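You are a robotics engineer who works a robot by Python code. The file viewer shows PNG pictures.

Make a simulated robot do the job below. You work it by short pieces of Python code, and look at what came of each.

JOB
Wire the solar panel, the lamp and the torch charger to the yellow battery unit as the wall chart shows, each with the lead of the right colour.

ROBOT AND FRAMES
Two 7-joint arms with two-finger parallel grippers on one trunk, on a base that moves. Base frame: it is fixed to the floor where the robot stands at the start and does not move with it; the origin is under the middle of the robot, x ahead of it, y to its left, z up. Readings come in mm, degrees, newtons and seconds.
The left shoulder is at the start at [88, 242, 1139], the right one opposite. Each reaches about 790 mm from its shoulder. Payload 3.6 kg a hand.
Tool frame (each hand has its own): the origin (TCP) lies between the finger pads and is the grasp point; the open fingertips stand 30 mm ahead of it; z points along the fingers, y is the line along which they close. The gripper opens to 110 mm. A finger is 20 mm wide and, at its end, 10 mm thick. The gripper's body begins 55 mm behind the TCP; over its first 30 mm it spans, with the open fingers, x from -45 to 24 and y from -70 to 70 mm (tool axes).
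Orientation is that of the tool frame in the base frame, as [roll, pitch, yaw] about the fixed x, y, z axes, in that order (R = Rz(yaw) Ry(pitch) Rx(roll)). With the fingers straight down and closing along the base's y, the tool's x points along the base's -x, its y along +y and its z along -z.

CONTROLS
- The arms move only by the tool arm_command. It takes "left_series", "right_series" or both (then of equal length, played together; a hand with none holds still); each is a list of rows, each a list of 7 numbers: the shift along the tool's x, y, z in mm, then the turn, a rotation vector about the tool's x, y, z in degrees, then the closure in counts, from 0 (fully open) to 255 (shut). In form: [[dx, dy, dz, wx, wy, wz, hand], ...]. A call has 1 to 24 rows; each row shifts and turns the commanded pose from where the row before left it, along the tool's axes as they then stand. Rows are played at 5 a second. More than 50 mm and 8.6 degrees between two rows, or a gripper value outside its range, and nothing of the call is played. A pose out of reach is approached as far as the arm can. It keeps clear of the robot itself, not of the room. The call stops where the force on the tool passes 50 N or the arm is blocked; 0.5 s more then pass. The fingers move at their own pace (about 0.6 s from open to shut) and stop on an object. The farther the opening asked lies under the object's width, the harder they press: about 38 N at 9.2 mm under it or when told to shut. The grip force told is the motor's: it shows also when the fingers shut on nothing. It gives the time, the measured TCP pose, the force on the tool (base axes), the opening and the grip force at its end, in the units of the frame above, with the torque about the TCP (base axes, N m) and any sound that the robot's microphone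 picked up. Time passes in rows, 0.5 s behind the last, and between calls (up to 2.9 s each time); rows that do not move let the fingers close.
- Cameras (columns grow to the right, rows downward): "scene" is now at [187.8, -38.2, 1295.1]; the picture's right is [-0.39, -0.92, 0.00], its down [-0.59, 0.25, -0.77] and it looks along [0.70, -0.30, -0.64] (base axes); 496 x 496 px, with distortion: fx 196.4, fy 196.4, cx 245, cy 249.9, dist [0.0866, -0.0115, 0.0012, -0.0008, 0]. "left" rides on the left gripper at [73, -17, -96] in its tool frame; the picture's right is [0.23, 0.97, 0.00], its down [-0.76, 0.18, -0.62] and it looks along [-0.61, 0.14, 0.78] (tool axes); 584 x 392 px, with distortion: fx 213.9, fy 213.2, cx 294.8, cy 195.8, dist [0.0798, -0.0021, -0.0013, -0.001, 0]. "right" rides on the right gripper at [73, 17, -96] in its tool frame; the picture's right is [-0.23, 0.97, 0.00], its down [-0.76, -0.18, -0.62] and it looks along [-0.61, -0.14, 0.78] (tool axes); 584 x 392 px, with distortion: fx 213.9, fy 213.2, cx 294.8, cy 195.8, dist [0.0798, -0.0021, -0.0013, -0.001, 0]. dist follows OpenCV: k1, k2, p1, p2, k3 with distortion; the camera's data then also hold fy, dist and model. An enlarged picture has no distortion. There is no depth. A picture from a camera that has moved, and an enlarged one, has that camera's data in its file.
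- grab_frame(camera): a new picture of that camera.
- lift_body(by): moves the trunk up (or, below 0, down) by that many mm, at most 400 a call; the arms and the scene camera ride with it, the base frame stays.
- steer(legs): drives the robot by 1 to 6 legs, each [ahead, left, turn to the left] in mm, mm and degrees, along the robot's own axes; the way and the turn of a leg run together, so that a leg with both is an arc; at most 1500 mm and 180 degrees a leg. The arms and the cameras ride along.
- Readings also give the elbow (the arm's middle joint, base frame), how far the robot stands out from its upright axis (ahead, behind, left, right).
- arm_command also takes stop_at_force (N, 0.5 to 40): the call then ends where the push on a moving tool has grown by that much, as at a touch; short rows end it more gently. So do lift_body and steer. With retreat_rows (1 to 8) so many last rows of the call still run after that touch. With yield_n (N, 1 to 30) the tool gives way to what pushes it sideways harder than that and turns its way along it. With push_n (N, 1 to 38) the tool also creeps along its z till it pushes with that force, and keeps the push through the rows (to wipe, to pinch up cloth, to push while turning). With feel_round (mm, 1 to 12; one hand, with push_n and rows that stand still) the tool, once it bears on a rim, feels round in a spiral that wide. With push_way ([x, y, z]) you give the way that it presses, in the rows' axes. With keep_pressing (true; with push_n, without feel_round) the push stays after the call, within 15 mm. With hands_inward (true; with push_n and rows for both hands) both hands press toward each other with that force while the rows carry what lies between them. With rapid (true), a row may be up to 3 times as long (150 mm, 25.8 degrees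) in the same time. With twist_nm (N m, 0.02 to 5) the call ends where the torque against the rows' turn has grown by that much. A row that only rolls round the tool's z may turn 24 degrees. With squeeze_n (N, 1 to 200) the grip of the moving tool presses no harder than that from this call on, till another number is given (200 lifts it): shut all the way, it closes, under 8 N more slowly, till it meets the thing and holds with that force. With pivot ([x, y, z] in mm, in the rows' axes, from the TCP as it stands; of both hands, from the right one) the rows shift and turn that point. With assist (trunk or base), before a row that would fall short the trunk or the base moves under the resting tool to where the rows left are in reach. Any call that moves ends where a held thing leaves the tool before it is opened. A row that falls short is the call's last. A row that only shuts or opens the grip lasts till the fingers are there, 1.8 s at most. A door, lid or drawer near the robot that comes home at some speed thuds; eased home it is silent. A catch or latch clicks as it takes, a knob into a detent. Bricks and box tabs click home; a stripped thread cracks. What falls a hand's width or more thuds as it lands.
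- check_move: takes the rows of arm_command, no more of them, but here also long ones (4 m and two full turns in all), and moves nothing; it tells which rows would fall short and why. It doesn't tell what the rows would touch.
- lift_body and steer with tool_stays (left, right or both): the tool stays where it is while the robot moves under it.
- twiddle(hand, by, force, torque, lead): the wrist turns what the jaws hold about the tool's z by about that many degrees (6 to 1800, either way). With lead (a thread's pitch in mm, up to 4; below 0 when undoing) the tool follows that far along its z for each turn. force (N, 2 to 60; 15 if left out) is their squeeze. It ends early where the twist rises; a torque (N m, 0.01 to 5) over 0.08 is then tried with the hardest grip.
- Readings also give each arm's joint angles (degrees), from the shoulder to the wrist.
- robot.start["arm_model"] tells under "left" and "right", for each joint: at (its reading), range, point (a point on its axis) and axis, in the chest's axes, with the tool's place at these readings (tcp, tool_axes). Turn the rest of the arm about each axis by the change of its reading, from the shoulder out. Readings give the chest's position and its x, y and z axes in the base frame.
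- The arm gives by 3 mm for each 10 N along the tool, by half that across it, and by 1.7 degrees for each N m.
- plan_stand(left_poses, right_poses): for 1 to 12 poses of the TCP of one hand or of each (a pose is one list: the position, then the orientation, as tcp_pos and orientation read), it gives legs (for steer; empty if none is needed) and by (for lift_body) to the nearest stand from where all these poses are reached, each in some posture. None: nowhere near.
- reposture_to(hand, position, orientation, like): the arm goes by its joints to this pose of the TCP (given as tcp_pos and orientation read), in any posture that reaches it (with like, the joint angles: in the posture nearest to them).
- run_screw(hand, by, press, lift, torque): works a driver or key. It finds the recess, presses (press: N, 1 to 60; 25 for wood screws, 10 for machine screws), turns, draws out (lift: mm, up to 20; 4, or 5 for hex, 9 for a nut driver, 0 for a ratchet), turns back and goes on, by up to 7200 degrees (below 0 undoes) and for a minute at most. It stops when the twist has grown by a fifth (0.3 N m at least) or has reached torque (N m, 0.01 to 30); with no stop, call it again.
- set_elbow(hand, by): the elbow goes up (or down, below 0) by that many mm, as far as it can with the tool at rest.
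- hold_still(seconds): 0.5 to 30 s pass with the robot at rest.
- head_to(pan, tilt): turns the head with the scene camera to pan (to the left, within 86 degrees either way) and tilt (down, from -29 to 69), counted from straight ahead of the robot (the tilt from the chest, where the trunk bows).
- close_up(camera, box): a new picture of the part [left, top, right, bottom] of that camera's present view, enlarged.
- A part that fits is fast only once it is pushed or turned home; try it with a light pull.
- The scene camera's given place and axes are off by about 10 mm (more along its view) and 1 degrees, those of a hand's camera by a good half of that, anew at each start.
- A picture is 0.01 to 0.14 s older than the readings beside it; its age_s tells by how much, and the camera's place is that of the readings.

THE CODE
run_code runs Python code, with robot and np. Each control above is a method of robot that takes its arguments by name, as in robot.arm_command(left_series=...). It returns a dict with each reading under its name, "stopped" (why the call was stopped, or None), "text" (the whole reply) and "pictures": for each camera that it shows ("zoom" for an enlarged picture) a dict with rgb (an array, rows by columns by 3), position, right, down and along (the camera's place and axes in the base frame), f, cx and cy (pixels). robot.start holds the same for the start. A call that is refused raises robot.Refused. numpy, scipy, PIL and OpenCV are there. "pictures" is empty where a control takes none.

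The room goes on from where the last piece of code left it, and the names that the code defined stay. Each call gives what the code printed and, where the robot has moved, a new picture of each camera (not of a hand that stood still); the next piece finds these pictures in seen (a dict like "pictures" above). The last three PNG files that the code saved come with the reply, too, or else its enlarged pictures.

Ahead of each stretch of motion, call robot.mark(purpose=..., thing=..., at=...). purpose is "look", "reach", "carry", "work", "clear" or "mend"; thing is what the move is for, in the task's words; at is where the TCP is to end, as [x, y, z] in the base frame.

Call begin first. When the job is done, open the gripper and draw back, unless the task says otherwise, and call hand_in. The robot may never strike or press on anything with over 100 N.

Request:
begin()

```text
The code runs in /workdir/runs/start0.
time_s: 0.0
left_tcp_pos: [348.0, -24.0, 1156.8]
left_orientation: [-179.9, -0.1, -180.0]
left_ft_force: [0.2, -0.1, -0.6]
left_ft_torque: [0.02, 0.01, -0.02]
left_grip_width: 110.2
left_grasp_force: 0.0
left_joint angles: [141.6, 9.4, -91.9, 101.3, 163.9, -105.8, 123.7]
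left_elbow: [325.0, 264.4, 1340.6]
right_tcp_pos: [435.3, -368.3, 1143.3]
right_orientation: [-179.9, 0.0, 179.9]
right_ft_force: [-1.2, 0.1, -0.1]
right_ft_torque: [0.01, 0.03, 0.0]
right_grip_width: 109.9
right_grasp_force: 0.2
right_joint angles: [144.3, 65.8, -107.8, 103.7, 163.9, -136.9, 90.2]
right_elbow: [205.8, -515.3, 1239.0]
trunk travel left (down, up): [-256.0, 508.0]
robot x, y, heading: [-0.4, 0.7, -0.0]
stands out: [486.0, 270.0, 315.0, 586.0]
chest position: [69.1, -1.0, 1142.2]
chest axes: [[0.9816, 0.0, -0.1907], [0.0, 1.0, 0.0002], [0.1907, -0.0002, 0.9816]]
head pan, tilt: [-23.1, 40.0]
at 0 s; pictures: scene, right, left
```

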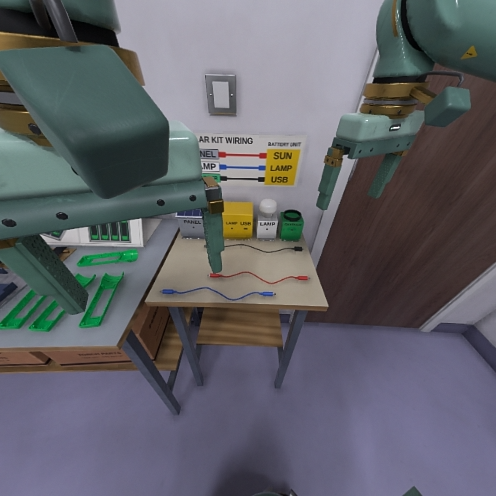

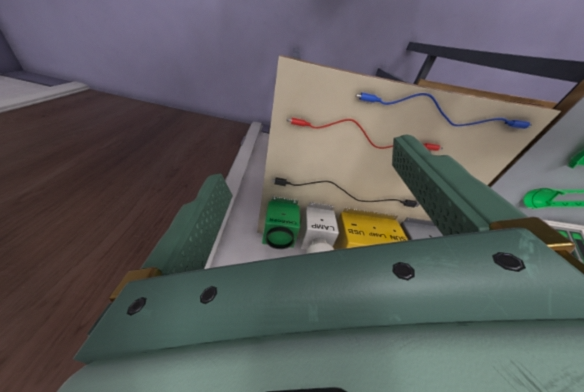

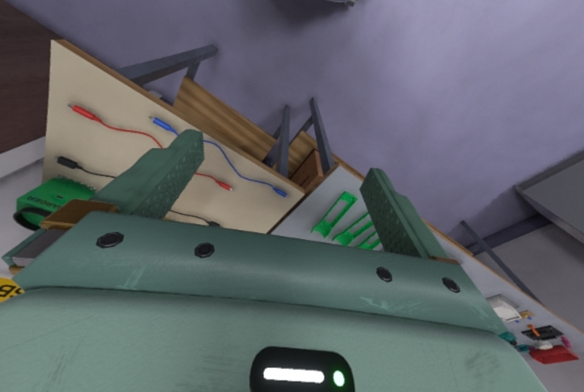

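```python
from PIL import Image
import cv2, json
def save(p,name,scale=1):
    im=Image.fromarray(p['rgb'] if isinstance(p,dict) else p)
    if scale!=1: im=im.resize((int(im.width*scale),int(im.height*scale)),Image.LANCZOS)
    im.save(name)
print({k:(v if k not in('pictures','text','arm_model') else '...') for k,v in robot.start.items()})
for k,p in robot.start['pictures'].items():
    print(k,{a:(b if a!='rgb' else b.shape) for a,b in p.items()})
print(robot.start['arm_model'])
r=robot.close_up(camera='scene',box=[180,120,320,200]); print(r['text']); z1=r['pictures']['zoom']; save(z1,'a.png')
r=robot.close_up(camera='scene',box=[170,185,320,255]); z2=r['pictures']['zoom']; save(z2,'b.png')
r=robot.close_up(camera='scene',box=[140,190,340,320]); z3=r['pictures']['zoom']; save(z3,'c.png')
print({a:(b if a!='rgb' else b.shape) for a,b in z3.items()})
```

```text
{'stopped': None, 'text': '...', 'time_s': 0.0, 'left_tcp_pos': [348.0, -24.0, 1156.8], 'left_orientation': [-179.9, -0.1, -180.0], 'left_ft_force': [0.2, -0.1, -0.6], 'left_ft_torque': [0.02, 0.01, -0.02], 'left_grip_width': 110.2, 'left_grasp_force': 0.0, 'left_joint angles': [141.6, 9.4, -91.9, 101.3, 163.9, -105.8, 123.7], 'left_elbow': [325.0, 264.4, 1340.6], 'right_tcp_pos': [435.3, -368.3, 1143.3], 'right_orientation': [-179.9, 0.0, 179.9], 'right_ft_force': [-1.2, 0.1, -0.1], 'right_ft_torque': [0.01, 0.03, 0.0], 'right_grip_width': 109.9, 'right_grasp_force': 0.2, 'right_joint angles': [144.3, 65.8, -107.8, 103.7, 163.9, -136.9, 90.2], 'right_elbow': [205.8, -515.3, 1239.0], 'trunk travel left (down, up)': [-256.0, 508.0], 'robot x, y, heading': [-0.4, 0.7, -0.0], 'stands out': [486.0, 270.0, 315.0, 586.0], 'chest position': [69.1, -1.0, 1142.2], 'chest axes': [[0.9816, 0.0, -0.1907], [0.0, 1.0, 0.0002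], [0.1907, -0.0002, 0.9816]], 'head pan, tilt': [-23.1, 40.0], 'pictures': '...', 'arm_model': '...'}
scene {'position': array([ 187.8,  -38.2, 1295.1]), 'right': array([-0.393 , -0.9195,  0.    ]), 'down': array([-0.591 ,  0.2526, -0.7661]), 'along': array([ 0.7044, -0.3011, -0.6427]), 'f': 196.4, 'cx': 245.0, 'cy': 249.9, 'fy': 196.4, 'dist': array([ 0.0866, -0.0115,  0.0012, -0.0008,  0.    ]), 'model': 'radial', 'age_s': 0.035, 'rgb': (496, 496, 3)}
right {'position': array([ 363. , -350.3, 1238.3]), 'right': array([2.259e-01, 9.741e-01, 1.000e-04]), 'down': array([ 0.7623, -0.1769,  0.6225]), 'along': array([ 0.6065, -0.1405, -0.7826]), 'f': 213.9, 'cx': 294.8, 'cy': 195.8, 'fy': 213.2, 'dist': array([ 0.0798, -0.0021, -0.0013, -0.001 ,  0.    ]), 'model': 'radial', 'age_s': 0.037, 'rgb': (392, 584, 3)}
left {'position': array([ 274. ,  -42.1, 1252.8]), 'right': array([-0.2288,  0.9735,  0.0015]), 'down': array([0.7623, 0.1783, 0.6222]), 'along': array([ 0.6054,  0.1435, -0.7828]), 'f': 213.9, 'cx': 294.8, 'cy': 195.8, 'fy': 213.2, 'dist': array([ 0.0798, -0.0021, -0.0013, -0.001 ,  0.    ]), 'model': 'radial', 'age_s': 0.041, 'rgb': (392, 584, 3)}
{'left': {'at': [141.64, 9.44, -91.89, 101.28, 163.86, -105.81, 123.72], 'range': [[-66.0, 170.0], [-23.0, 147.0], [-147.0, 147.0], [2.0, 144.0], [-164.0, 164.0], [-164.0, 164.0], [-172.0, 172.0]], 'point': [[19.4, 173.9, 0.1], [19.4, 241.9, 0.1], [76.6, 257.3, 72.6], [214.0, 264.4, 244.7], [232.7, 171.4, 263.3], [233.7, -24.3, 254.4], [244.2, -24.3, 200.4]], 'axis': [[0.0, -1.0, 0.0002], [-0.7844, 0.0001, 0.6202], [-0.6118, -0.1641, -0.7738], [0.7807, 0.0323, -0.6241], [-0.0053, 0.999, 0.0452], [-0.8024, 0.4805, 0.354], [-0.1899, 0.0005, 0.9818]], 'slides': [False, False, False, False, False, False, False], 'tcp': [269.8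, -24.4, 67.9], 'tool_axes': [[-0.9818, -0.0006, -0.1899], [-0.0005, 1.0, -0.0006], [0.1899, -0.0005, -0.9818]]}, 'right': {'at': [144.29, 65.84, -107.79, 103.7, 163.86, -136.88, 90.16], 'range': [[-66.0, 170.0], [-23.0, 147.0], [-147.0, 147.0], [2.0, 144.0], [-164.0, 164.0], [-164.0, 164.0], [-172.0, 172.0]], 'point': [[19.4, -173.5, 0.2], [19.4, -241.5, 0.2], [41.7, -326.9, 31.4], [115.8, -514.8, 119.4], [190.2, -483.1, 172.4], [322.8, -366.7, 257.3], [333.3, -366.8, 203.3]], 'axis': [[0.0, -1.0, 0.0002], [0.8122, -0.0001, -0.5833], [0.2387, -0.9124, 0.3326], [-0.6108, 0.1252, 0.7818], [0.677, 0.5947, 0.4336], [0.9455, 0.0022, -0.3256], [0.191, -0.0013, -0.9816]], 'slides': [False, False, False, False, False, False, False], 'tcp': [359.1, -366.9, 70.8], 'tool_axes': [[-0.9816, -0.0004, -0.1909], [-0.0002, 1.0, -0.0013], [0.191, -0.0013, -0.9816]]}}
3.60 times; it has an f, cx and cy of its own
{'position': array([ 187.8,  -38.2, 1295.1]), 'right': array([-0.393 , -0.9195,  0.    ]), 'down': array([-0.591 ,  0.2526, -0.7661]), 'along': array([ 0.7044, -0.3011, -0.6427]), 'f': 497.4, 'cx': 259.6, 'cy': 235.5, 'age_s': 0.035, 'rgb': (496, 496, 3)}
at 0 s; pictures: a.png, b.png, c.png
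```

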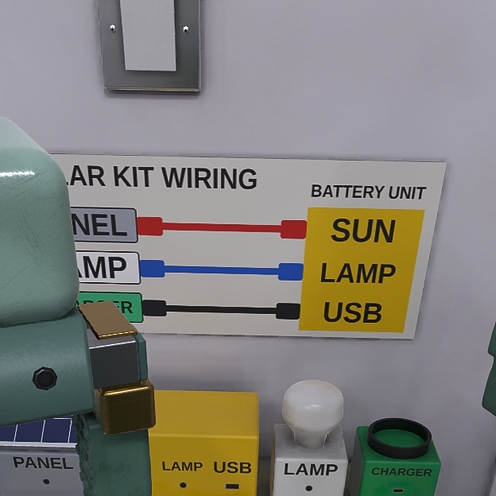

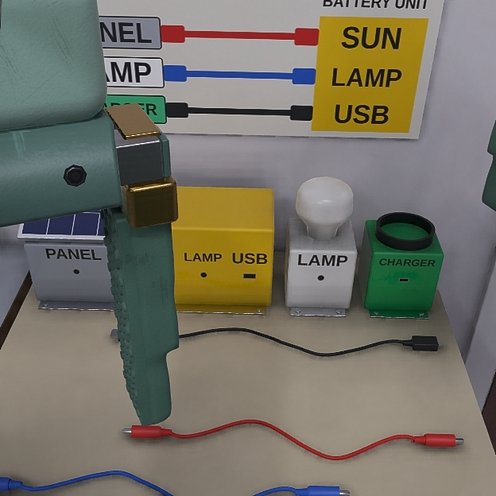

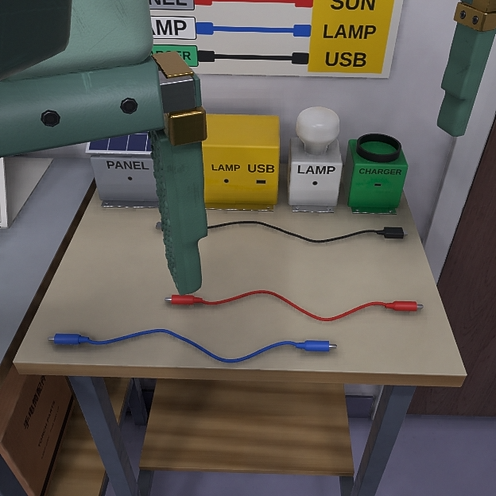

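```python
r=robot.close_up(camera='right',box=[250,160,450,260]); print(r['text']); zr1=r['pictures']['zoom']; save(zr1,'a.png',1.5)
r=robot.close_up(camera='right',box=[260,50,560,230]); zr2=r['pictures']['zoom']; save(zr2,'b.png',1.5)
r=robot.close_up(camera='left',box=[20,60,320,260]); zl1=r['pictures']['zoom']; save(zl1,'c.png',1.5)
print({a:(b if a!='rgb' else b.shape) for a,b in zr1.items()})
```

```text
3.01 times; it has an f, cx and cy of its own
{'position': array([ 363. , -350.3, 1238.3]), 'right': array([2.259e-01, 9.741e-01, 1.000e-04]), 'down': array([ 0.7623, -0.1769,  0.6225]), 'along': array([ 0.6065, -0.1405, -0.7826]), 'f': 643.0, 'cx': 134.0, 'cy': 153.3, 'age_s': 0.037, 'rgb': (391, 584, 3)}
at 0 s; pictures: a.png, b.png, c.png
```

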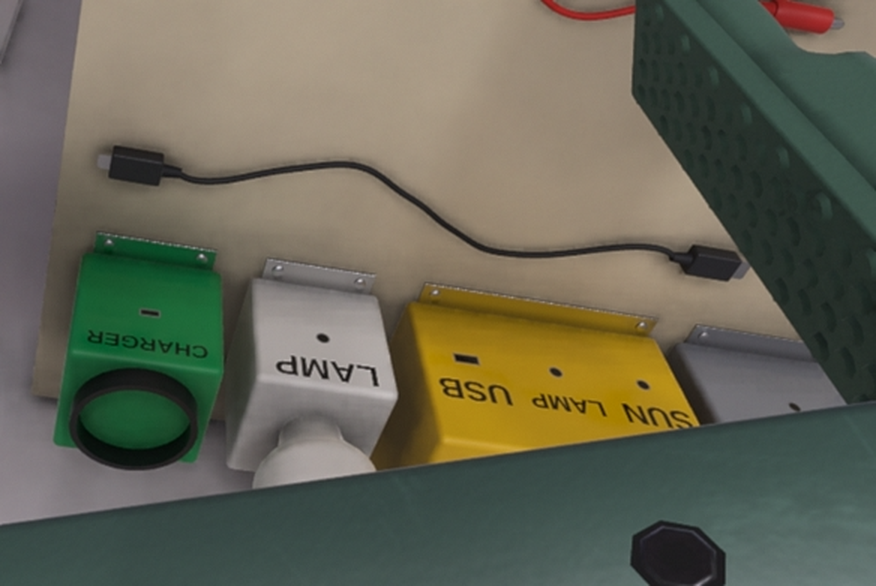

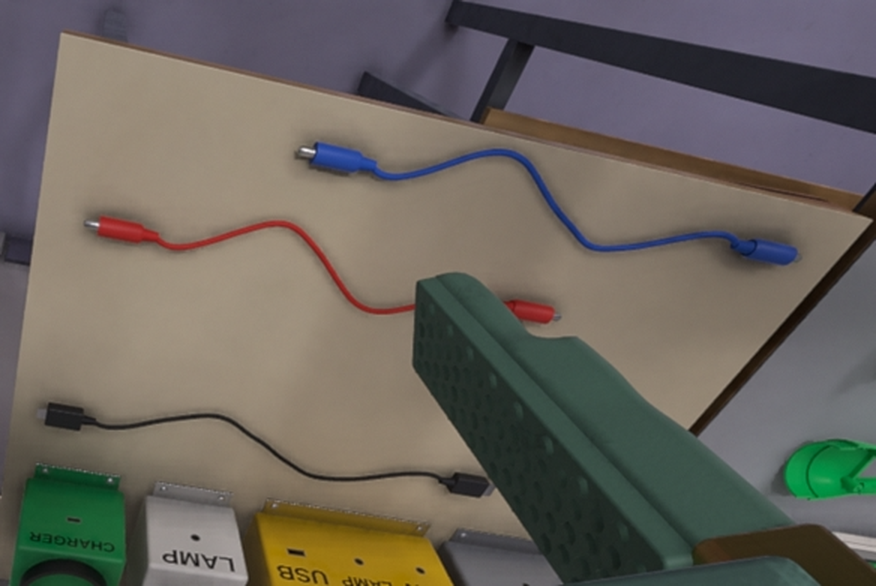

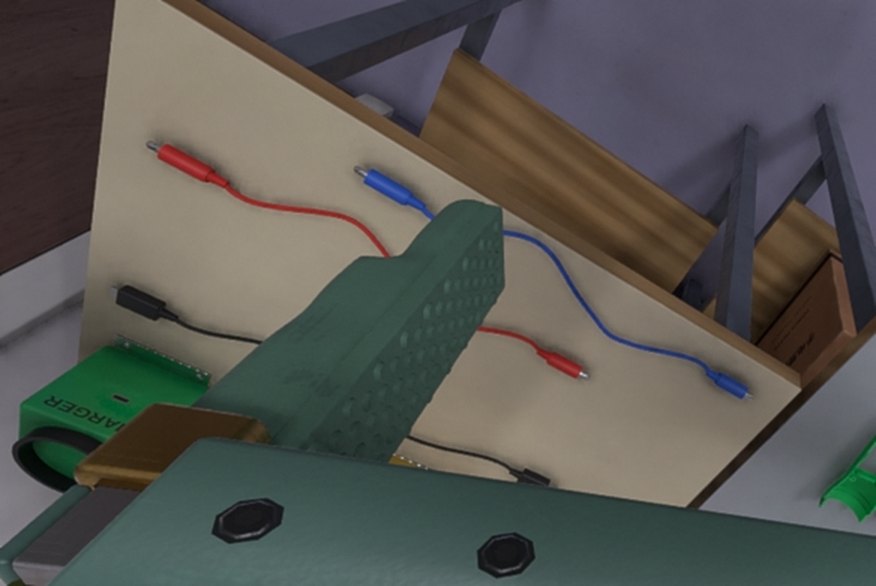

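```python
from scipy.spatial.transform import Rotation as Rot
def ray(p,u,v):
    if 'dist' in p and p.get('dist') is not None:
        K=np.array([[p['f'],0,p['cx']],[0,p.get('fy',p['f']),p['cy']],[0,0,1]])
        xy=cv2.undistortPointsIter(np.array([[[u,v]]],float),K,np.array(p['dist'],float),None,None,(3,100,1e-9))[0,0]
    else:
        xy=np.array([(u-p['cx'])/p['f'],(v-p['cy'])/p.get('fy',p['f'])])
    d=np.array(p['right'])*xy[0]+np.array(p['down'])*xy[1]+np.array(p['along'])
    return np.array(p['position'],float),d/np.linalg.norm(d)
def proj(p,X):
    X=np.array(X,float)-p['position']
    c=np.array([X@p['right'],X@p['down'],X@p['along']])
    x,y=c[0]/c[2],c[1]/c[2]
    if 'dist' in p and p.get('dist') is not None:
        k1,k2,p1,p2,k3=p['dist']; r2=x*x+y*y; g=1+k1*r2+k2*r2*r2+k3*r2**3
        x,y=x*g+2*p1*x*y+p2*(r2+2*x*x), y*g+p1*(r2+2*y*y)+2*p2*x*y
    return np.array([p['f']*x+p['cx'],p.get('fy',p['f'])*y+p['cy']])
def tri(rays):
    A=np.zeros((3,3));b=np.zeros(3)
    for o,d in rays:
        M=np.eye(3)-np.outer(d,d);A+=M;b+=M@o
    X=np.linalg.solve(A,b)
    return X,[round(float(np.linalg.norm(np.cross(X-o,d))),1) for o,d in rays]
def onz(r,z):
    o,d=r; return o+d*(z-o[2])/d[2]
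np.set_printoptions(precision=1,suppress=True)
def s(p,u,v,k=1.5): return ray(p,(u+.5)/k-.5,(v+.5)/k-.5)
pts={
'corner near right':[ray(z3,467,375),s(zr2,62,33)],
'corner near left':[ray(z3,14,362),s(zr2,872,220),s(zl1,800,388)],
'redR tip':[ray(z3,424,306),s(zr2,85,225),s(zl1,148,145)],
'redL tip':[ray(z3,165,299),s(zr2,561,316),s(zl1,589,377)],
'blueR tip':[ray(z3,336,347),s(zr2,296,152),s(zl1,355,170)],
'blueL tip':[ray(z3,49,339),s(zr2,802,257),s(zl1,752,396)],
'blkR body':[ray(z3,393,232),s(zr2,65,416),s(zl1,140,301)],
'charger':[ray(z3,377,185),s(zr1,150,313),s(zl1,121,398)],
'lamp':[ray(z3,316,183),s(zr1,322,338)],
'usb':[ray(z3,261,182),s(zr1,466,358)],
'blamp':[ray(z3,226,181),s(zr1,556,372)],
'panel':[ray(z3,128,179),s(zr1,795,407)],
}
for k,v in pts.items(): print(k,*tri(v))
```

```text
corner near right [ 401.4 -386.3  808.1] [0.9, 0.9]
corner near left [603.8  71.3 821.4] [13.2, 2.6, 13.9]
redR tip [ 495.  -397.5  828.3] [4.5, 3.4, 5.1]
redL tip [ 624.  -106.9  830.3] [10.8, 2.2, 11.0]
blueR tip [ 483.9 -269.6  824.9] [7.9, 2.5, 8.1]
blueL tip [614.9  31.1 829.7] [12.7, 2.6, 13.3]
blkR body [ 626.2 -444.7  830.2] [5.5, 2.9, 6.5]
charger [ 693.6 -454.3  868.4] [5.3, 3.2, 6.4]
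lamp [ 742.6 -370.4  863. ] [0.4, 0.4]
usb [ 779.4 -294.1  861.2] [1.3, 1.3]
blamp [ 802.8 -245.   861.3] [1.6, 1.6]
panel [ 869.9 -106.2  859. ] [2.8, 2.8]
at 0 s; pictures: none, as the robot has not moved
```

```python
def cu(cam,box):
    return robot.close_up(camera=cam,box=[float(b) for b in box])['pictures']['zoom']
zh=cu('scene',[290,30,490,230]); save(zh,'a.png',1.6)
zf1=cu('right',[130,150,280,250]); save(zf1,'b.png',1.5)
zf2=cu('right',[360,115,510,215]); save(zf2,'c.png',1.5)
```

```text
at 0 s; pictures: a.png, b.png, c.png
```

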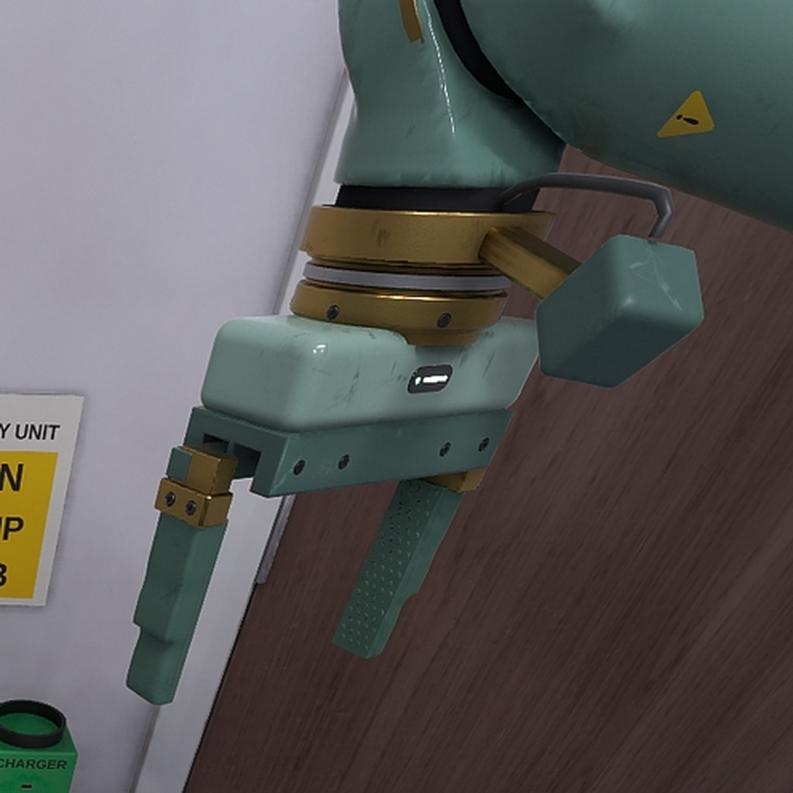

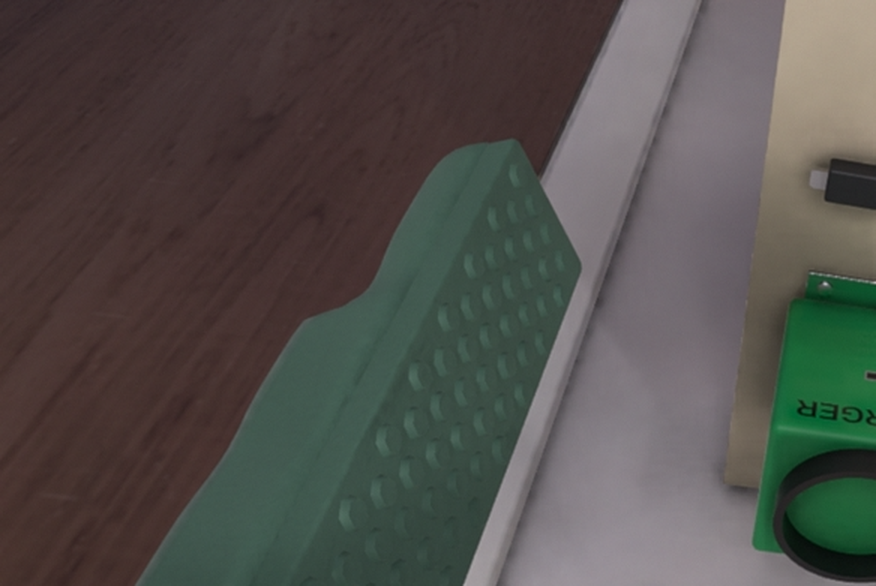

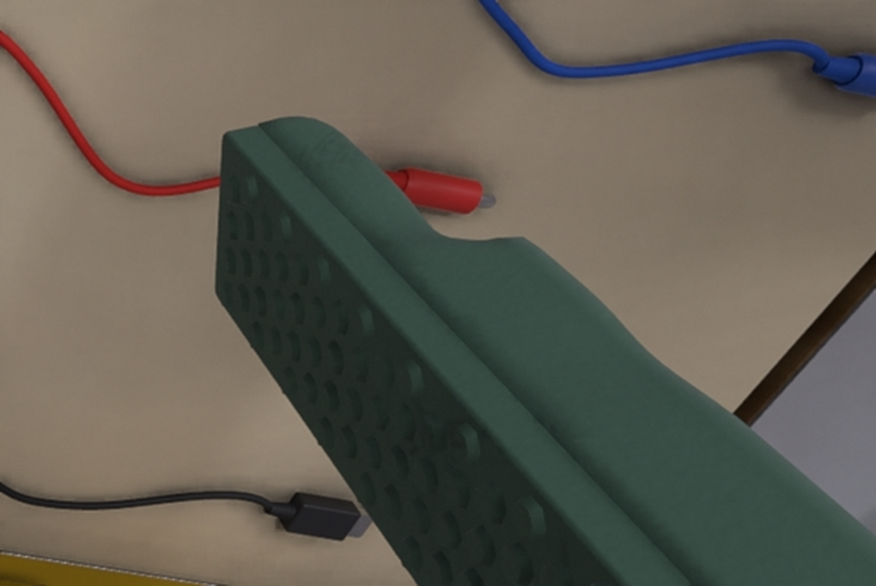

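```python
from scipy.optimize import least_squares
AM=robot.start['arm_model']
def fk(side,q):
    m=AM[side]; T=np.eye(4); el=None
    for i in range(7):
        a=np.array(m['axis'][i]);a=a/np.linalg.norm(a);p=np.array(m['point'][i])
        if i==3: el=T[:3,:3]@p+T[:3,3]
        R=Rot.from_rotvec(a*np.radians(q[i]-m['at'][i])).as_matrix()
        E=np.eye(4);E[:3,:3]=R;E[:3,3]=p-R@p
        T=T@E
    return T[:3,:3]@np.array(m['tcp'])+T[:3,3], T[:3,:3]@np.array(m['tool_axes']).T, el
CP=np.array(robot.start['chest position']);CR=np.array(robot.start['chest axes']).T
for sd in('left','right'):
    p,R,el=fk(sd,AM[sd]['at']);print(CR@p+CP,Rot.from_matrix(CR@R).as_euler('xyz',degrees=True),CR@el+CP)
R0=np.diag([-1.,1,-1])
def ori(psi,th=20,roll=0):
    return (Rot.from_euler('z',psi,degrees=True)*Rot.from_euler('x',roll,degrees=True)*Rot.from_euler('y',-th,degrees=True)).as_matrix()@R0
def ik(side,P,R,q0,w=0.02):
    Pc=CR.T@(np.array(P)-CP);Rc=CR.T@R
    rg=np.array(AM[side]['range'])
    q0=np.clip(q0,rg[:,0]+.01,rg[:,1]-.01)
    def f(q):
        p,r,_=fk(side,q)
        return np.r_[p-Pc,300*Rot.from_matrix(r@Rc.T).as_rotvec(),w*(q-q0)]
    s_=least_squares(f,q0,bounds=(rg[:,0],rg[:,1]))
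    return s_.x,np.linalg.norm(s_.fun[:6])
for sd,P in(('right',[520,-50,850]),('left',[520,50,850])):
    q=np.array(AM[sd]['at']);P0=np.array(robot.start[sd+'_tcp_pos'])
    for t in np.linspace(0,1,8):
        q,e=ik(sd,P0+(np.array(P)-P0)*t,ori(0,20*t),q)
    print(sd,q,e)
    for sg in(1,-1):
        qq=q.copy()
        for h in range(15,181,15):
            qq,e=ik(sd,P,ori(sg*h),qq)
            if h%45==0: print(sg*h,qq,round(e,1),CR@fk(sd,qq)[2]+CP)
```

```text
[ 346.9  -25.4 1157.4] [-180.   -0. -180.] [ 325.8  263.4 1341.6]
[ 435.1 -367.9 1143.1] [-179.9    0.  -180. ] [ 205.5 -515.8 1237.2]
right [  97.4   19.4 -105.9  100.6   87.4  -85.9  113.7] 0.001749629147419912
45 [  93.4   27.3 -100.6  101.    88.8  -71.4   54.3] 0.0 [ 375.4 -359.9 1095.1]
90 [ 88.4  27.2 -92.4  90.7 109.3 -75.7  -7.1] 0.0 [ 371.7 -359.3 1074.1]
135 [ 86.4  19.2 -87.4  75.  126.6 -97.1 -52. ] 0.0 [ 383.  -317.5 1063.3]
180 [  86.6    9.   -86.5   62.2  133.2 -119.   -86.2] 0.0 [ 391.5 -262.5 1062.8]
-45 [ 102.3    8.7 -112.1   89.7  104.4  -96.4  159.2] 0.0 [ 400.8 -263.1 1135.2]
-90 [ 120.7  -13.7 -147.    73.6  148.5  -73.1  172. ] 2.5 [ 378.2 -153.3 1216.6]
-135 [ 114.5   -0.3 -147.    66.2  164.   -68.3  172. ] 134.5 [ 397.1 -225.2 1188.2]
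-180 [ 110.9   21.9 -147.    91.9  164.   -22.3  172. ] 252.2 [ 383.4 -343.9 1165.8]
left [ 100.7   18.7 -110.   100.8   88.   -81.9  113.8] 0.0017702105730303063
45 [ 105.2    7.7 -115.9   90.   105.5  -92.1  158.2] 0.0 [ 400.9  256.9 1149.2]
90 [ 120.7  -13.4 -147.    73.9  148.3  -72.9  172. ] 2.5 [ 378.5  153.1 1217.1]
135 [ 114.5   -0.1 -147.    66.2  164.   -68.4  172. ] 134.1 [ 397.2  224.5 1188.1]
180 [ 110.9   22.  -147.    91.8  164.   -22.6  172. ] 251.8 [ 383.1  343.2 1165.6]
-45 [  96.6   26.9 -104.7  101.1   89.4  -67.7   54.2] 0.0 [ 377.8  356.8 1109.3]
-90 [ 90.9  27.3 -95.9  90.8 110.5 -72.7  -8.2] 0.0 [ 373.7  358.3 1084.8]
-135 [ 88.1  19.5 -90.3  75.2 127.9 -94.7 -53.3] 0.0 [ 384.4  317.4 1071.1]
-180 [  87.9    9.3  -89.    62.5  134.2 -116.8  -87.5] 0.0 [ 392.8  262.8 1068.7]
at 0 s; pictures: none, as the robot has not moved
```

```python
O_T=np.array([604,71,0.]);YAW_T=-23.9
def TU():
    a=np.radians(YAW_T);return np.array([np.sin(a),-np.cos(a),0]),np.array([np.cos(a),np.sin(a),0])
def t2b(u,w,z=0):
    U,W=TU();return O_T+U*u+W*w+np.array([0,0,z])
def b2t(P):
    U,W=TU();d=np.array(P)-O_T;return np.array([d@U,d@W,d[2]])
sc=robot.start['pictures']['scene']
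for n,uv,z in(('footL',(199,385),0),('footR',(277,387),0),('nb foot',(177,413),0),('nb corner',(120,346),800),('nb edge',(0,348),800),('door foot',(420,330),0),('wall',(470,328),0),('wall2',(495,372),0),('base',(275,492),300),('base2',(410,488),300)):
    P=onz(ray(sc,*uv),z);print(n,P,b2t(P))
GZ=26
task=[(145,245,826,90),(262,295,865,0),(463,230,826,-90),(443,295,865,0),(178,90,826,90),(54,295,865,0),(270,150,826,-125),(154,295,865,0),(55,26,826,90),(208,295,865,0),(330,60,826,-135),(347,295,865,0)]
rgL=np.array(AM['left']['range'])
def ikm(side,P,R,q0):
    Pc=CR.T@(np.array(P)-CP);Rc=CR.T@R
    rg=np.array(AM[side]['range'])
    q0=np.clip(q0,rg[:,0]+.01,rg[:,1]-.01)
    def f(q):
        p,r,_=fk(side,q)
        m=np.minimum(q-rg[:,0],rg[:,1]-q)
        return np.r_[p-Pc,300*Rot.from_matrix(r@Rc.T).as_rotvec(),0.002*(q-q0),0.03*np.maximum(0,35-m)]
    s_=least_squares(f,q0,bounds=(rg[:,0],rg[:,1]),max_nfev=40)
    q=s_.x
    return q,np.linalg.norm(s_.fun[:6]),np.minimum(q-rg[:,0],rg[:,1]-q).min()
def evalstand(u,w,hd,dz,q0,verbose=False):
    B=t2b(u,w,dz);Rb=Rot.from_euler('z',hd,degrees=True).as_matrix();out=[]
    for (a,b,z,h) in task:
        R=ori(h+YAW_T);P=t2b(a,b,z)-R[:,2]*GZ
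        q,e,m=ikm('left',Rb.T@(P-B),Rb.T@R,np.array(q0,float)+np.array([0,0,0,0,0,0,h]))
        out.append(m if e<1 else -e)
        if verbose: print((a,b,h),q,round(e,1),b2t(Rb@(CR@fk('left',q)[2]+CP)+B))
    return np.array(out)
import time;t=time.time()
for u,w,hd in((480,-350,-24),(480,-350,0),(540,-330,0),(540,-330,-12)):
    for dz in(0,120):
        print(u,w,hd,dz,evalstand(u,w,hd,dz,[100,19,-110,80,100,-82,90]))
print(time.time()-t)
```

```text
footL [641.8  43.1   0. ] [10.2 45.9  0. ]
footR [ 463.6 -347.3    0. ] [439.4  41.1   0. ]
nb foot [573.  167.1   0. ] [-75.2 -67.3   0. ]
nb corner [518.4 147.1 800. ] [ -34.9 -109.1  800. ]
nb edge [629.6 387.5 800. ] [-299.8 -104.8  800. ]
door foot [  394.7 -1387.7     0. ] [1418.4  399.6    0. ]
wall [  294.  -1693.1     0. ] [1738.4  431.3    0. ]
wall2 [   95.  -1508.9     0. ] [1650.6  174.8    0. ]
base [ 177.6 -134.9  300. ] [ 361.  -306.4  300. ]
base2 [  31.2 -524.8  300. ] [ 776.8 -282.3  300. ]
480 -350 -24 0 [ 12.9  42.   39.9  33.2 -30.9  43.7  34.7  39.9  -6.2  40.   33.7  41.6]
480 -350 -24 120 [ 20.   37.8  32.9  28.4 -33.9  46.2  38.7  39.9   1.1  38.5  38.6  37.4]
480 -350 0 0 [-16.   10.7 -30.9 -44.    1.  -11.6  24.4  19.4   5.3  16.4  32.2  -6.1]
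480 -350 0 120 [-43.7 -14.8 -55.6 -61.4   2.  -34.3  -1.7 -17.3   9.3 -14.   27.5 -27. ]
540 -330 0 0 [ -2.2  24.2   2.7  -2.5   3.3 -12.2  33.7  30.   13.9  28.2  36.2  14.9]
540 -330 0 120 [-30.6  13.6 -24.3 -21.9   5.7 -34.8  24.6  -9.2  18.2  -1.1  36.5   2.1]
540 -330 -12 0 [25.9 45.6 30.1 24.5  0.  47.8 34.5 51.5  9.6 48.6 36.4 37.7]
540 -330 -12 120 [33.7 41.1 22.2 19.3  1.3 26.7 35.4 46.3 12.7 47.2 38.6 33.4]
3.1582627296447754
at 0 s; pictures: none, as the robot has not moved
```

```python
t=time.time()
for u in(500,560,620):
  for w,hd in((-330,-24),(-330,-15),(-290,-8),(-380,-24)):
    for dz in(0,100):
        print(u,w,hd,dz,evalstand(u,w,hd,dz,[100,19,-110,80,100,-82,90]).round(0))
print('other branch')
for u,w,hd in((480,-350,-24),(540,-330,-12)):
    for q5 in(-40,-140):
      for q7 in (-110,-16):
        print(u,w,hd,q5,q7,evalstand(u,w,hd,0,[100,19,-110,80,q5,82,q7]).round(0))
print(time.time()-t)
```

```text
500 -330 -24 0 [ 11.  41.  46.  38. -35.  39.  35.  41.   0.  38.  29.  41.]
500 -330 -24 100 [ 16.  38.  41.  35. -39.  45.  40.  39.   2.  38.  37.  37.]
500 -330 -15 0 [ 18.  44.  30.  23. -14.  47.  35.  46.   0.  45.  38.  37.]
500 -330 -15 100 [ 24.  40.  24.  20. -22.  49.  37.  43.   3.  41.  39.  35.]
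500 -290 -8 0 [ 16.  43.  24.  17. -15.  51.  35.  48.   0.  45.  36.  32.]
500 -290 -8 100 [ 21.  39.  19.  14. -26.  48.  39.  42.   2.  39.  39.  29.]
500 -380 -24 0 [ 22.  44.  38.  32. -11.  45.  32.  43.   3.  45.  37.  43.]
500 -380 -24 100 [ 30.  41.  32.  28. -14.  42.  34.  45.   6.  42.  40.  40.]
560 -330 -24 0 [ 20.  39.  46.  41. -13.  40.  31.  43.  15.  41.  29.  41.]
560 -330 -24 100 [25. 38. 46. 37.  1. 47. 37. 42. 15. 39. 37. 37.]
560 -330 -15 0 [26. 45. 38. 33.  0. 47. 33. 49. 14. 46. 37. 44.]
560 -330 -15 100 [33. 42. 33. 30. -4. 35. 35. 46. 16. 43. 40. 40.]
560 -290 -8 0 [23. 45. 32. 27.  0. 54. 34. 48. 12. 46. 36. 39.]
560 -290 -8 100 [30. 41. 28. 24.  1. 42. 36. 45. 15. 42. 39. 36.]
560 -380 -24 0 [30. 42. 43. 41.  0. 40. 29. 44. 17. 43. 35. 44.]
560 -380 -24 100 [37. 42. 41. 37.  1. 16. 32. 48. 18. 45. 38. 41.]
620 -330 -24 0 [30. 41. 44. 41.  4. 46. 29. 38. 29. 39. 32. 41.]
620 -330 -24 100 [36. 40. 44. 37.  7. 32. 34. 46. 28. 42. 37. 38.]
620 -330 -15 0 [36. 47. 42. 41.  6. 27. 30. 48. 27. 47. 35. 45.]
620 -330 -15 100 [ 37.  44.  40.  37.   9. -11.  32.  46.  29.  47.  38.  41.]
620 -290 -8 0 [33. 47. 40. 35.  4. 36. 31. 52. 26. 50. 35. 45.]
620 -290 -8 100 [36. 43. 35. 32.  7. -3. 34. 50. 28. 46. 38. 40.]
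620 -380 -24 0 [40. 43. 41. 43.  9. -7. 28. 46. 30. 44. 34. 45.]
620 -380 -24 100 [ 24.  45.  41.  40.  12. -24.  32.  37.  31.  49.  40.  42.]
other branch
480 -350 -24 -40 -110 [  26.   28.  -96.   30.   27.   -9. -191.   13.   15.   21. -151.   30.]
480 -350 -24 -40 -16 [  31.   28.  -96.   31.   27.   -9. -191.   13.   15.   21. -151.   30.]
480 -350 -24 -140 -110 [  35.   27.  -96.   31.   26.   -9. -191.   13.   15.   21. -151.   34.]
480 -350 -24 -140 -16 [  35.   28.  -96.   22.   27.   -9. -191.   14.   15.   21. -151.   30.]
540 -330 -12 -40 -110 [  28.   16. -112.   22.   15.  -41.  -78.   -2.   21.    8. -168.   25.]
540 -330 -12 -40 -16 [  33.   16. -112.   22.   22.  -41.  -78.   -2.   22.    8. -168.   25.]
540 -330 -12 -140 -110 [  35.   16. -112.   23.   28.  -41.  -78.   -2.   21.    8. -168.   24.]
540 -330 -12 -140 -16 [  35.   17. -112.   19.   28.  -41.  -78.   -2.   21.    8. -168.   25.]
13.235734939575195
at 0 s; pictures: none, as the robot has not moved
```

```python
robot.mark(purpose='look',thing='the floor beside the table',at=robot.start['left_tcp_pos'])
r=robot.head_to(pan=-75,tilt=52);print(r['text'])
```

```text
time_s: 1.6
left_tcp_pos: [347.9, -23.9, 1156.9]
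left_orientation: [-179.9, -0.1, -180.0]
left_ft_force: [0.2, -1.4, 0.2]
left_ft_torque: [-0.01, -0.01, 0.0]
left_grip_width: 110.2
left_grasp_force: 0.0
left_joint angles: [141.7, 9.4, -91.9, 101.3, 163.9, -105.8, 123.7]
left_elbow: [325.0, 264.4, 1340.6]
right_tcp_pos: [435.6, -368.3, 1143.3]
right_orientation: [-180.0, 0.0, 179.9]
right_ft_force: [-1.0, -0.5, 0.2]
right_ft_torque: [-0.01, 0.01, -0.02]
right_grip_width: 109.9
right_grasp_force: 0.1
right_joint angles: [144.2, 65.8, -107.8, 103.6, 163.9, -136.9, 90.1]
right_elbow: [205.8, -515.3, 1239.0]
trunk travel left (down, up): [-256.0, 508.0]
robot x, y, heading: [-0.4, 0.7, -0.0]
stands out: [487.0, 270.0, 315.0, 585.0]
chest position: [69.1, -1.0, 1142.2]
chest axes: [[0.9816, 0.0, -0.1907], [0.0, 1.0, 0.0002], [0.1907, -0.0002, 0.9816]]
head pan, tilt: [-75.0, 52.0]
at 2 s; pictures: scene
```

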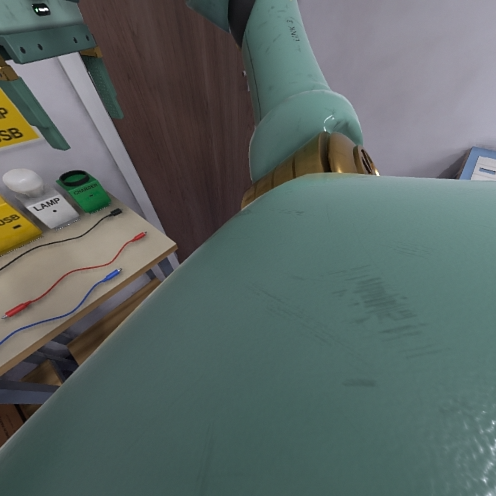

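```python
sc2=seen['scene']
def brief(r,side='left'):
    print('t',r['time_s'],'stopped',r['stopped'],'pos',r[side+'_tcp_pos'],'ori',r[side+'_orientation'],'F',r[side+'_ft_force'],'T',r[side+'_ft_torque'],'w',r[side+'_grip_width'],'gf',r[side+'_grasp_force'],'q',r[side+'_joint angles'])
robot.mark(purpose='reach',thing='the table with the leads and the battery unit',at=[359,-525,1157])
r=robot.steer(legs=[[126,-346,-24]]);print(r['text'])
r=robot.head_to(pan=36,tilt=38);print(r['text']);last=r
```

```text
time_s: 4.2
left_tcp_pos: [362.1, -522.0, 1156.6]
left_orientation: [180.0, -0.1, 156.5]
left_ft_force: [0.1, 0.0, -0.3]
left_ft_torque: [0.02, -0.04, -0.02]
left_grip_width: 110.2
left_grasp_force: 0.0
left_joint angles: [141.7, 9.4, -91.9, 101.3, 163.9, -105.8, 123.7]
left_elbow: [456.3, -246.5, 1340.7]
right_tcp_pos: [304.5, -870.2, 1141.7]
right_orientation: [179.9, -0.2, 156.5]
right_ft_force: [0.1, -0.5, -0.6]
right_ft_torque: [0.01, 0.01, -0.04]
right_grip_width: 109.9
right_grasp_force: 0.1
right_joint angles: [144.2, 65.8, -107.8, 103.6, 163.9, -136.9, 90.1]
right_elbow: [35.6, -913.9, 1237.4]
trunk travel left (down, up): [-256.0, 508.0]
robot x, y, heading: [52.7, -359.3, -23.7]
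stands out: [487.0, 303.0, 314.0, 586.0]
chest position: [116.1, -387.0, 1141.7]
chest axes: [[0.8994, -0.3933, -0.1909], [0.4008, 0.9162, 0.001], [0.1745, -0.0774, 0.9816]]
head pan, tilt: [-75.0, 52.0]
time_s: 6.5
left_tcp_pos: [360.6, -519.4, 1157.1]
left_orientation: [180.0, -0.1, 156.5]
left_ft_force: [-0.4, -0.4, 0.7]
left_ft_torque: [0.01, 0.03, -0.03]
left_grip_width: 110.2
left_grasp_force: 0.1
left_joint angles: [141.7, 9.4, -91.9, 101.3, 163.9, -105.8, 123.7]
left_elbow: [455.8, -245.2, 1343.5]
right_tcp_pos: [305.6, -869.3, 1143.8]
right_orientation: [179.9, -0.1, 156.5]
right_ft_force: [0.5, 0.1, 0.8]
right_ft_torque: [0.0, 0.03, 0.04]
right_grip_width: 109.9
right_grasp_force: 0.0
right_joint angles: [144.2, 65.8, -107.8, 103.6, 163.9, -136.9, 90.1]
right_elbow: [35.6, -913.9, 1237.4]
trunk travel left (down, up): [-256.0, 508.0]
robot x, y, heading: [52.7, -358.9, -23.7]
stands out: [487.0, 303.0, 315.0, 585.0]
chest position: [115.0, -385.3, 1142.8]
chest axes: [[0.8995, -0.393, -0.1907], [0.4004, 0.9163, 0.0002], [0.1747, -0.0765, 0.9816]]
head pan, tilt: [36.0, 38.1]
at 7 s; pictures: scene, right, left
```

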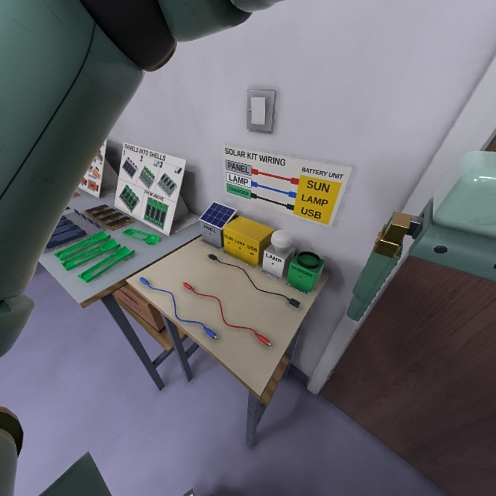

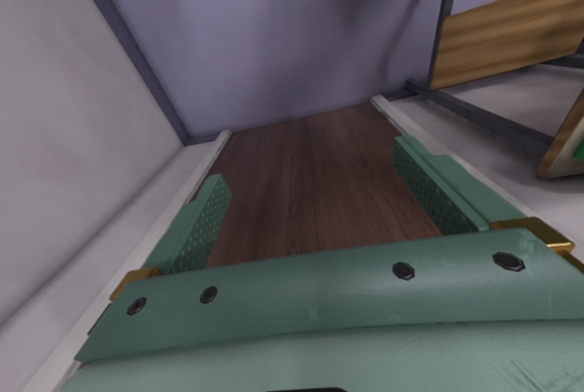

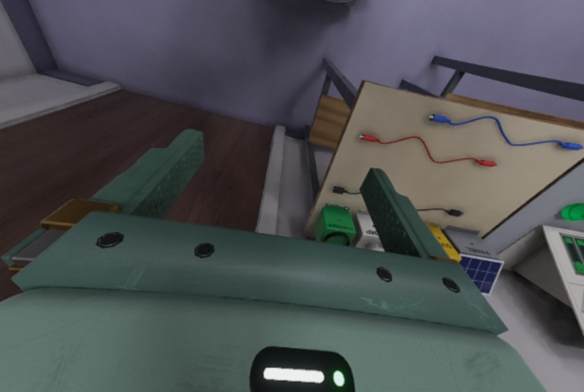

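```python
ST1=last
ch=cu('scene',[215,125,360,245]);save(ch,'a.png',1.5)
s3=cu('scene',[120,190,335,405]);save(s3,'b.png',2)
l3=cu('left',[300,75,584,275]);save(l3,'c.png',2)
print({a:(b if a!='rgb' else b.shape) for a,b in l3.items()})
```

```text
{'position': array([ 287.7, -506.6, 1251.8]), 'right': array([0.2, 1. , 0. ]), 'down': array([ 0.8, -0.1,  0.6]), 'along': array([ 0.6, -0.1, -0.8]), 'f': 425.4, 'cx': 27.8, 'cy': 234.8, 'age_s': 0.031, 'rgb': (391, 584, 3)}
at 7 s; pictures: a.png, b.png, c.png
```

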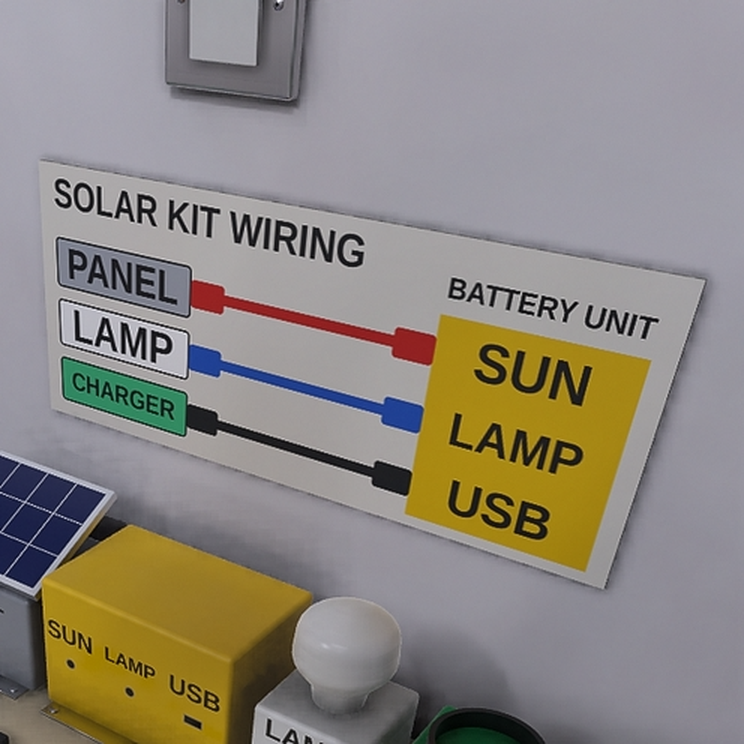

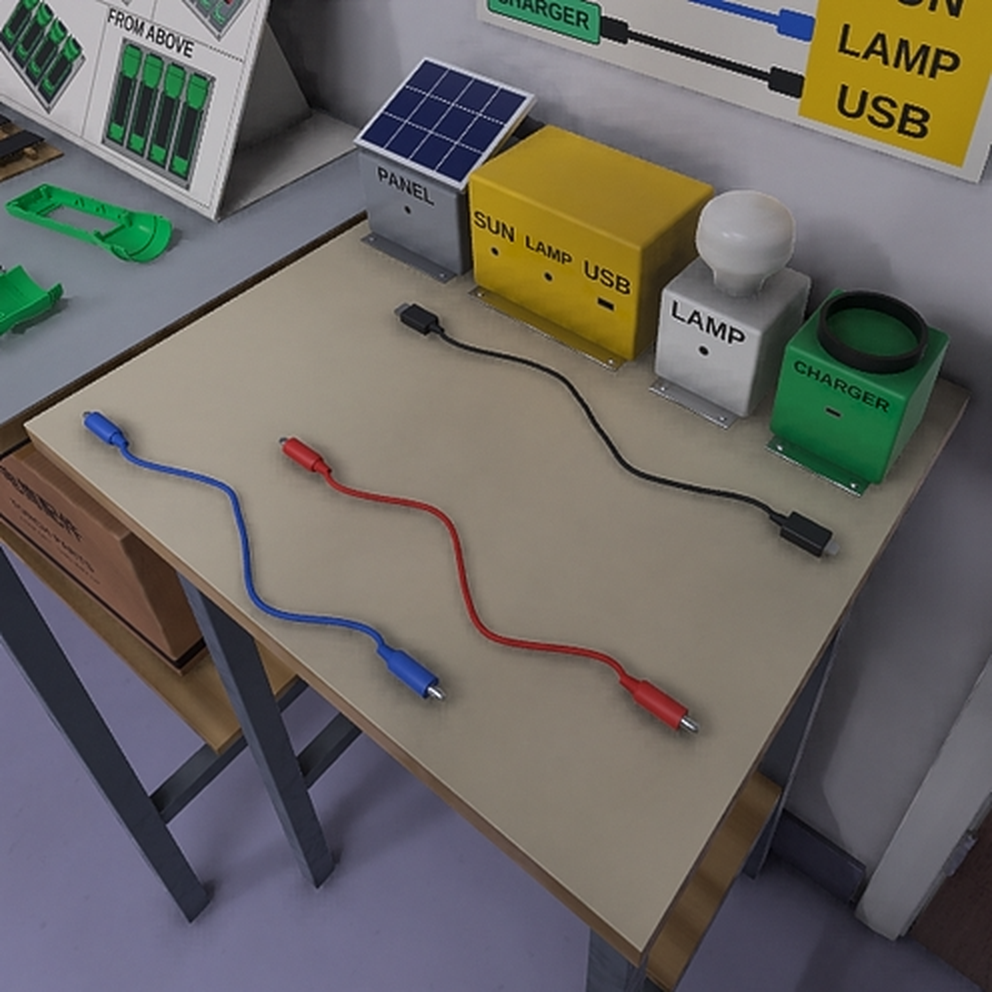

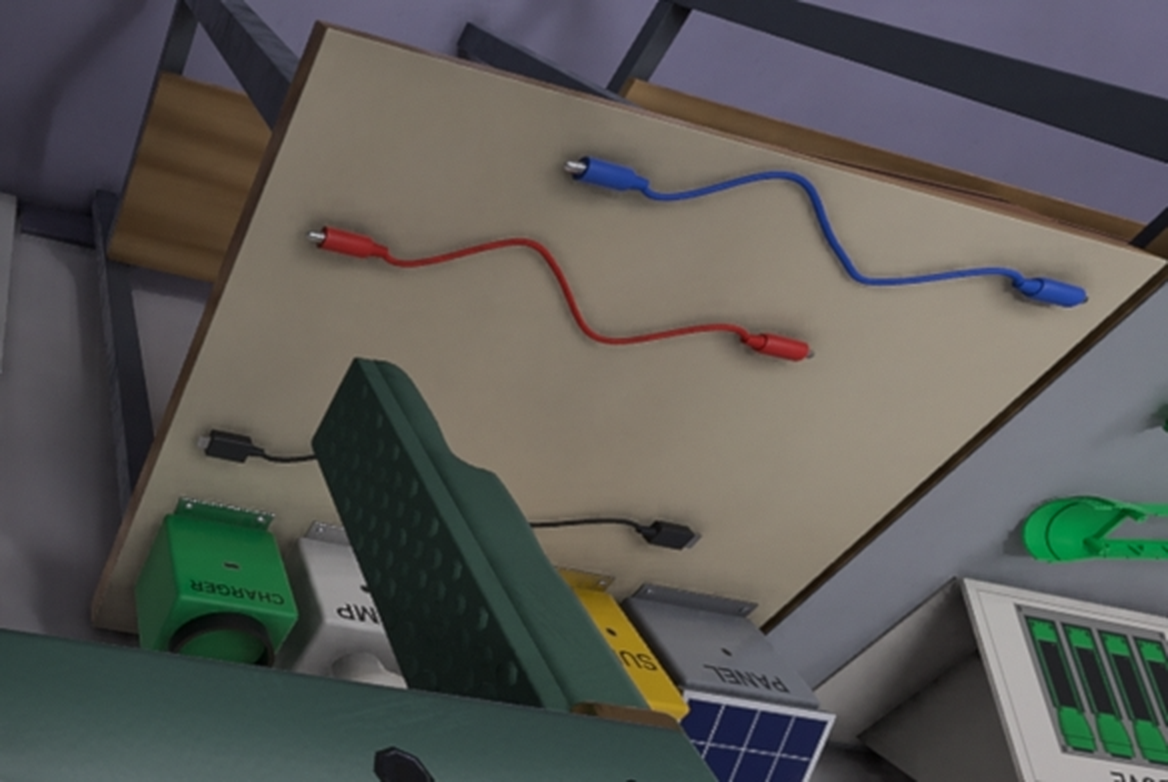

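```python
lf1=cu('left',[120,110,240,210]);save(lf1,'a.png',2)
lf2=cu('left',[330,150,450,250]);save(lf2,'b.png',2)
sf=cu('scene',[330,190,480,340]);save(sf,'c.png',2)
def pose(r,side='left'):
    return np.array(r[side+'_tcp_pos'],float),Rot.from_euler('xyz',r[side+'_orientation'],degrees=True).as_matrix()
P,R=pose(last)
for x in(10,-10):
    print((proj(lf1,P+R@[x,-55,30])+.5)*2-.5,(proj(lf2,P+R@[x,55,30])+.5)*2-.5,(proj(sf,P+R@[x,55,30])+.5)*2-.5)
```

```text
[794.1 187.3] [510.6 155.3] [274.5 851.1]
[797.  410.8] [412.2 333.6] [301.2 758.7]
at 7 s; pictures: a.png, b.png, c.png
```

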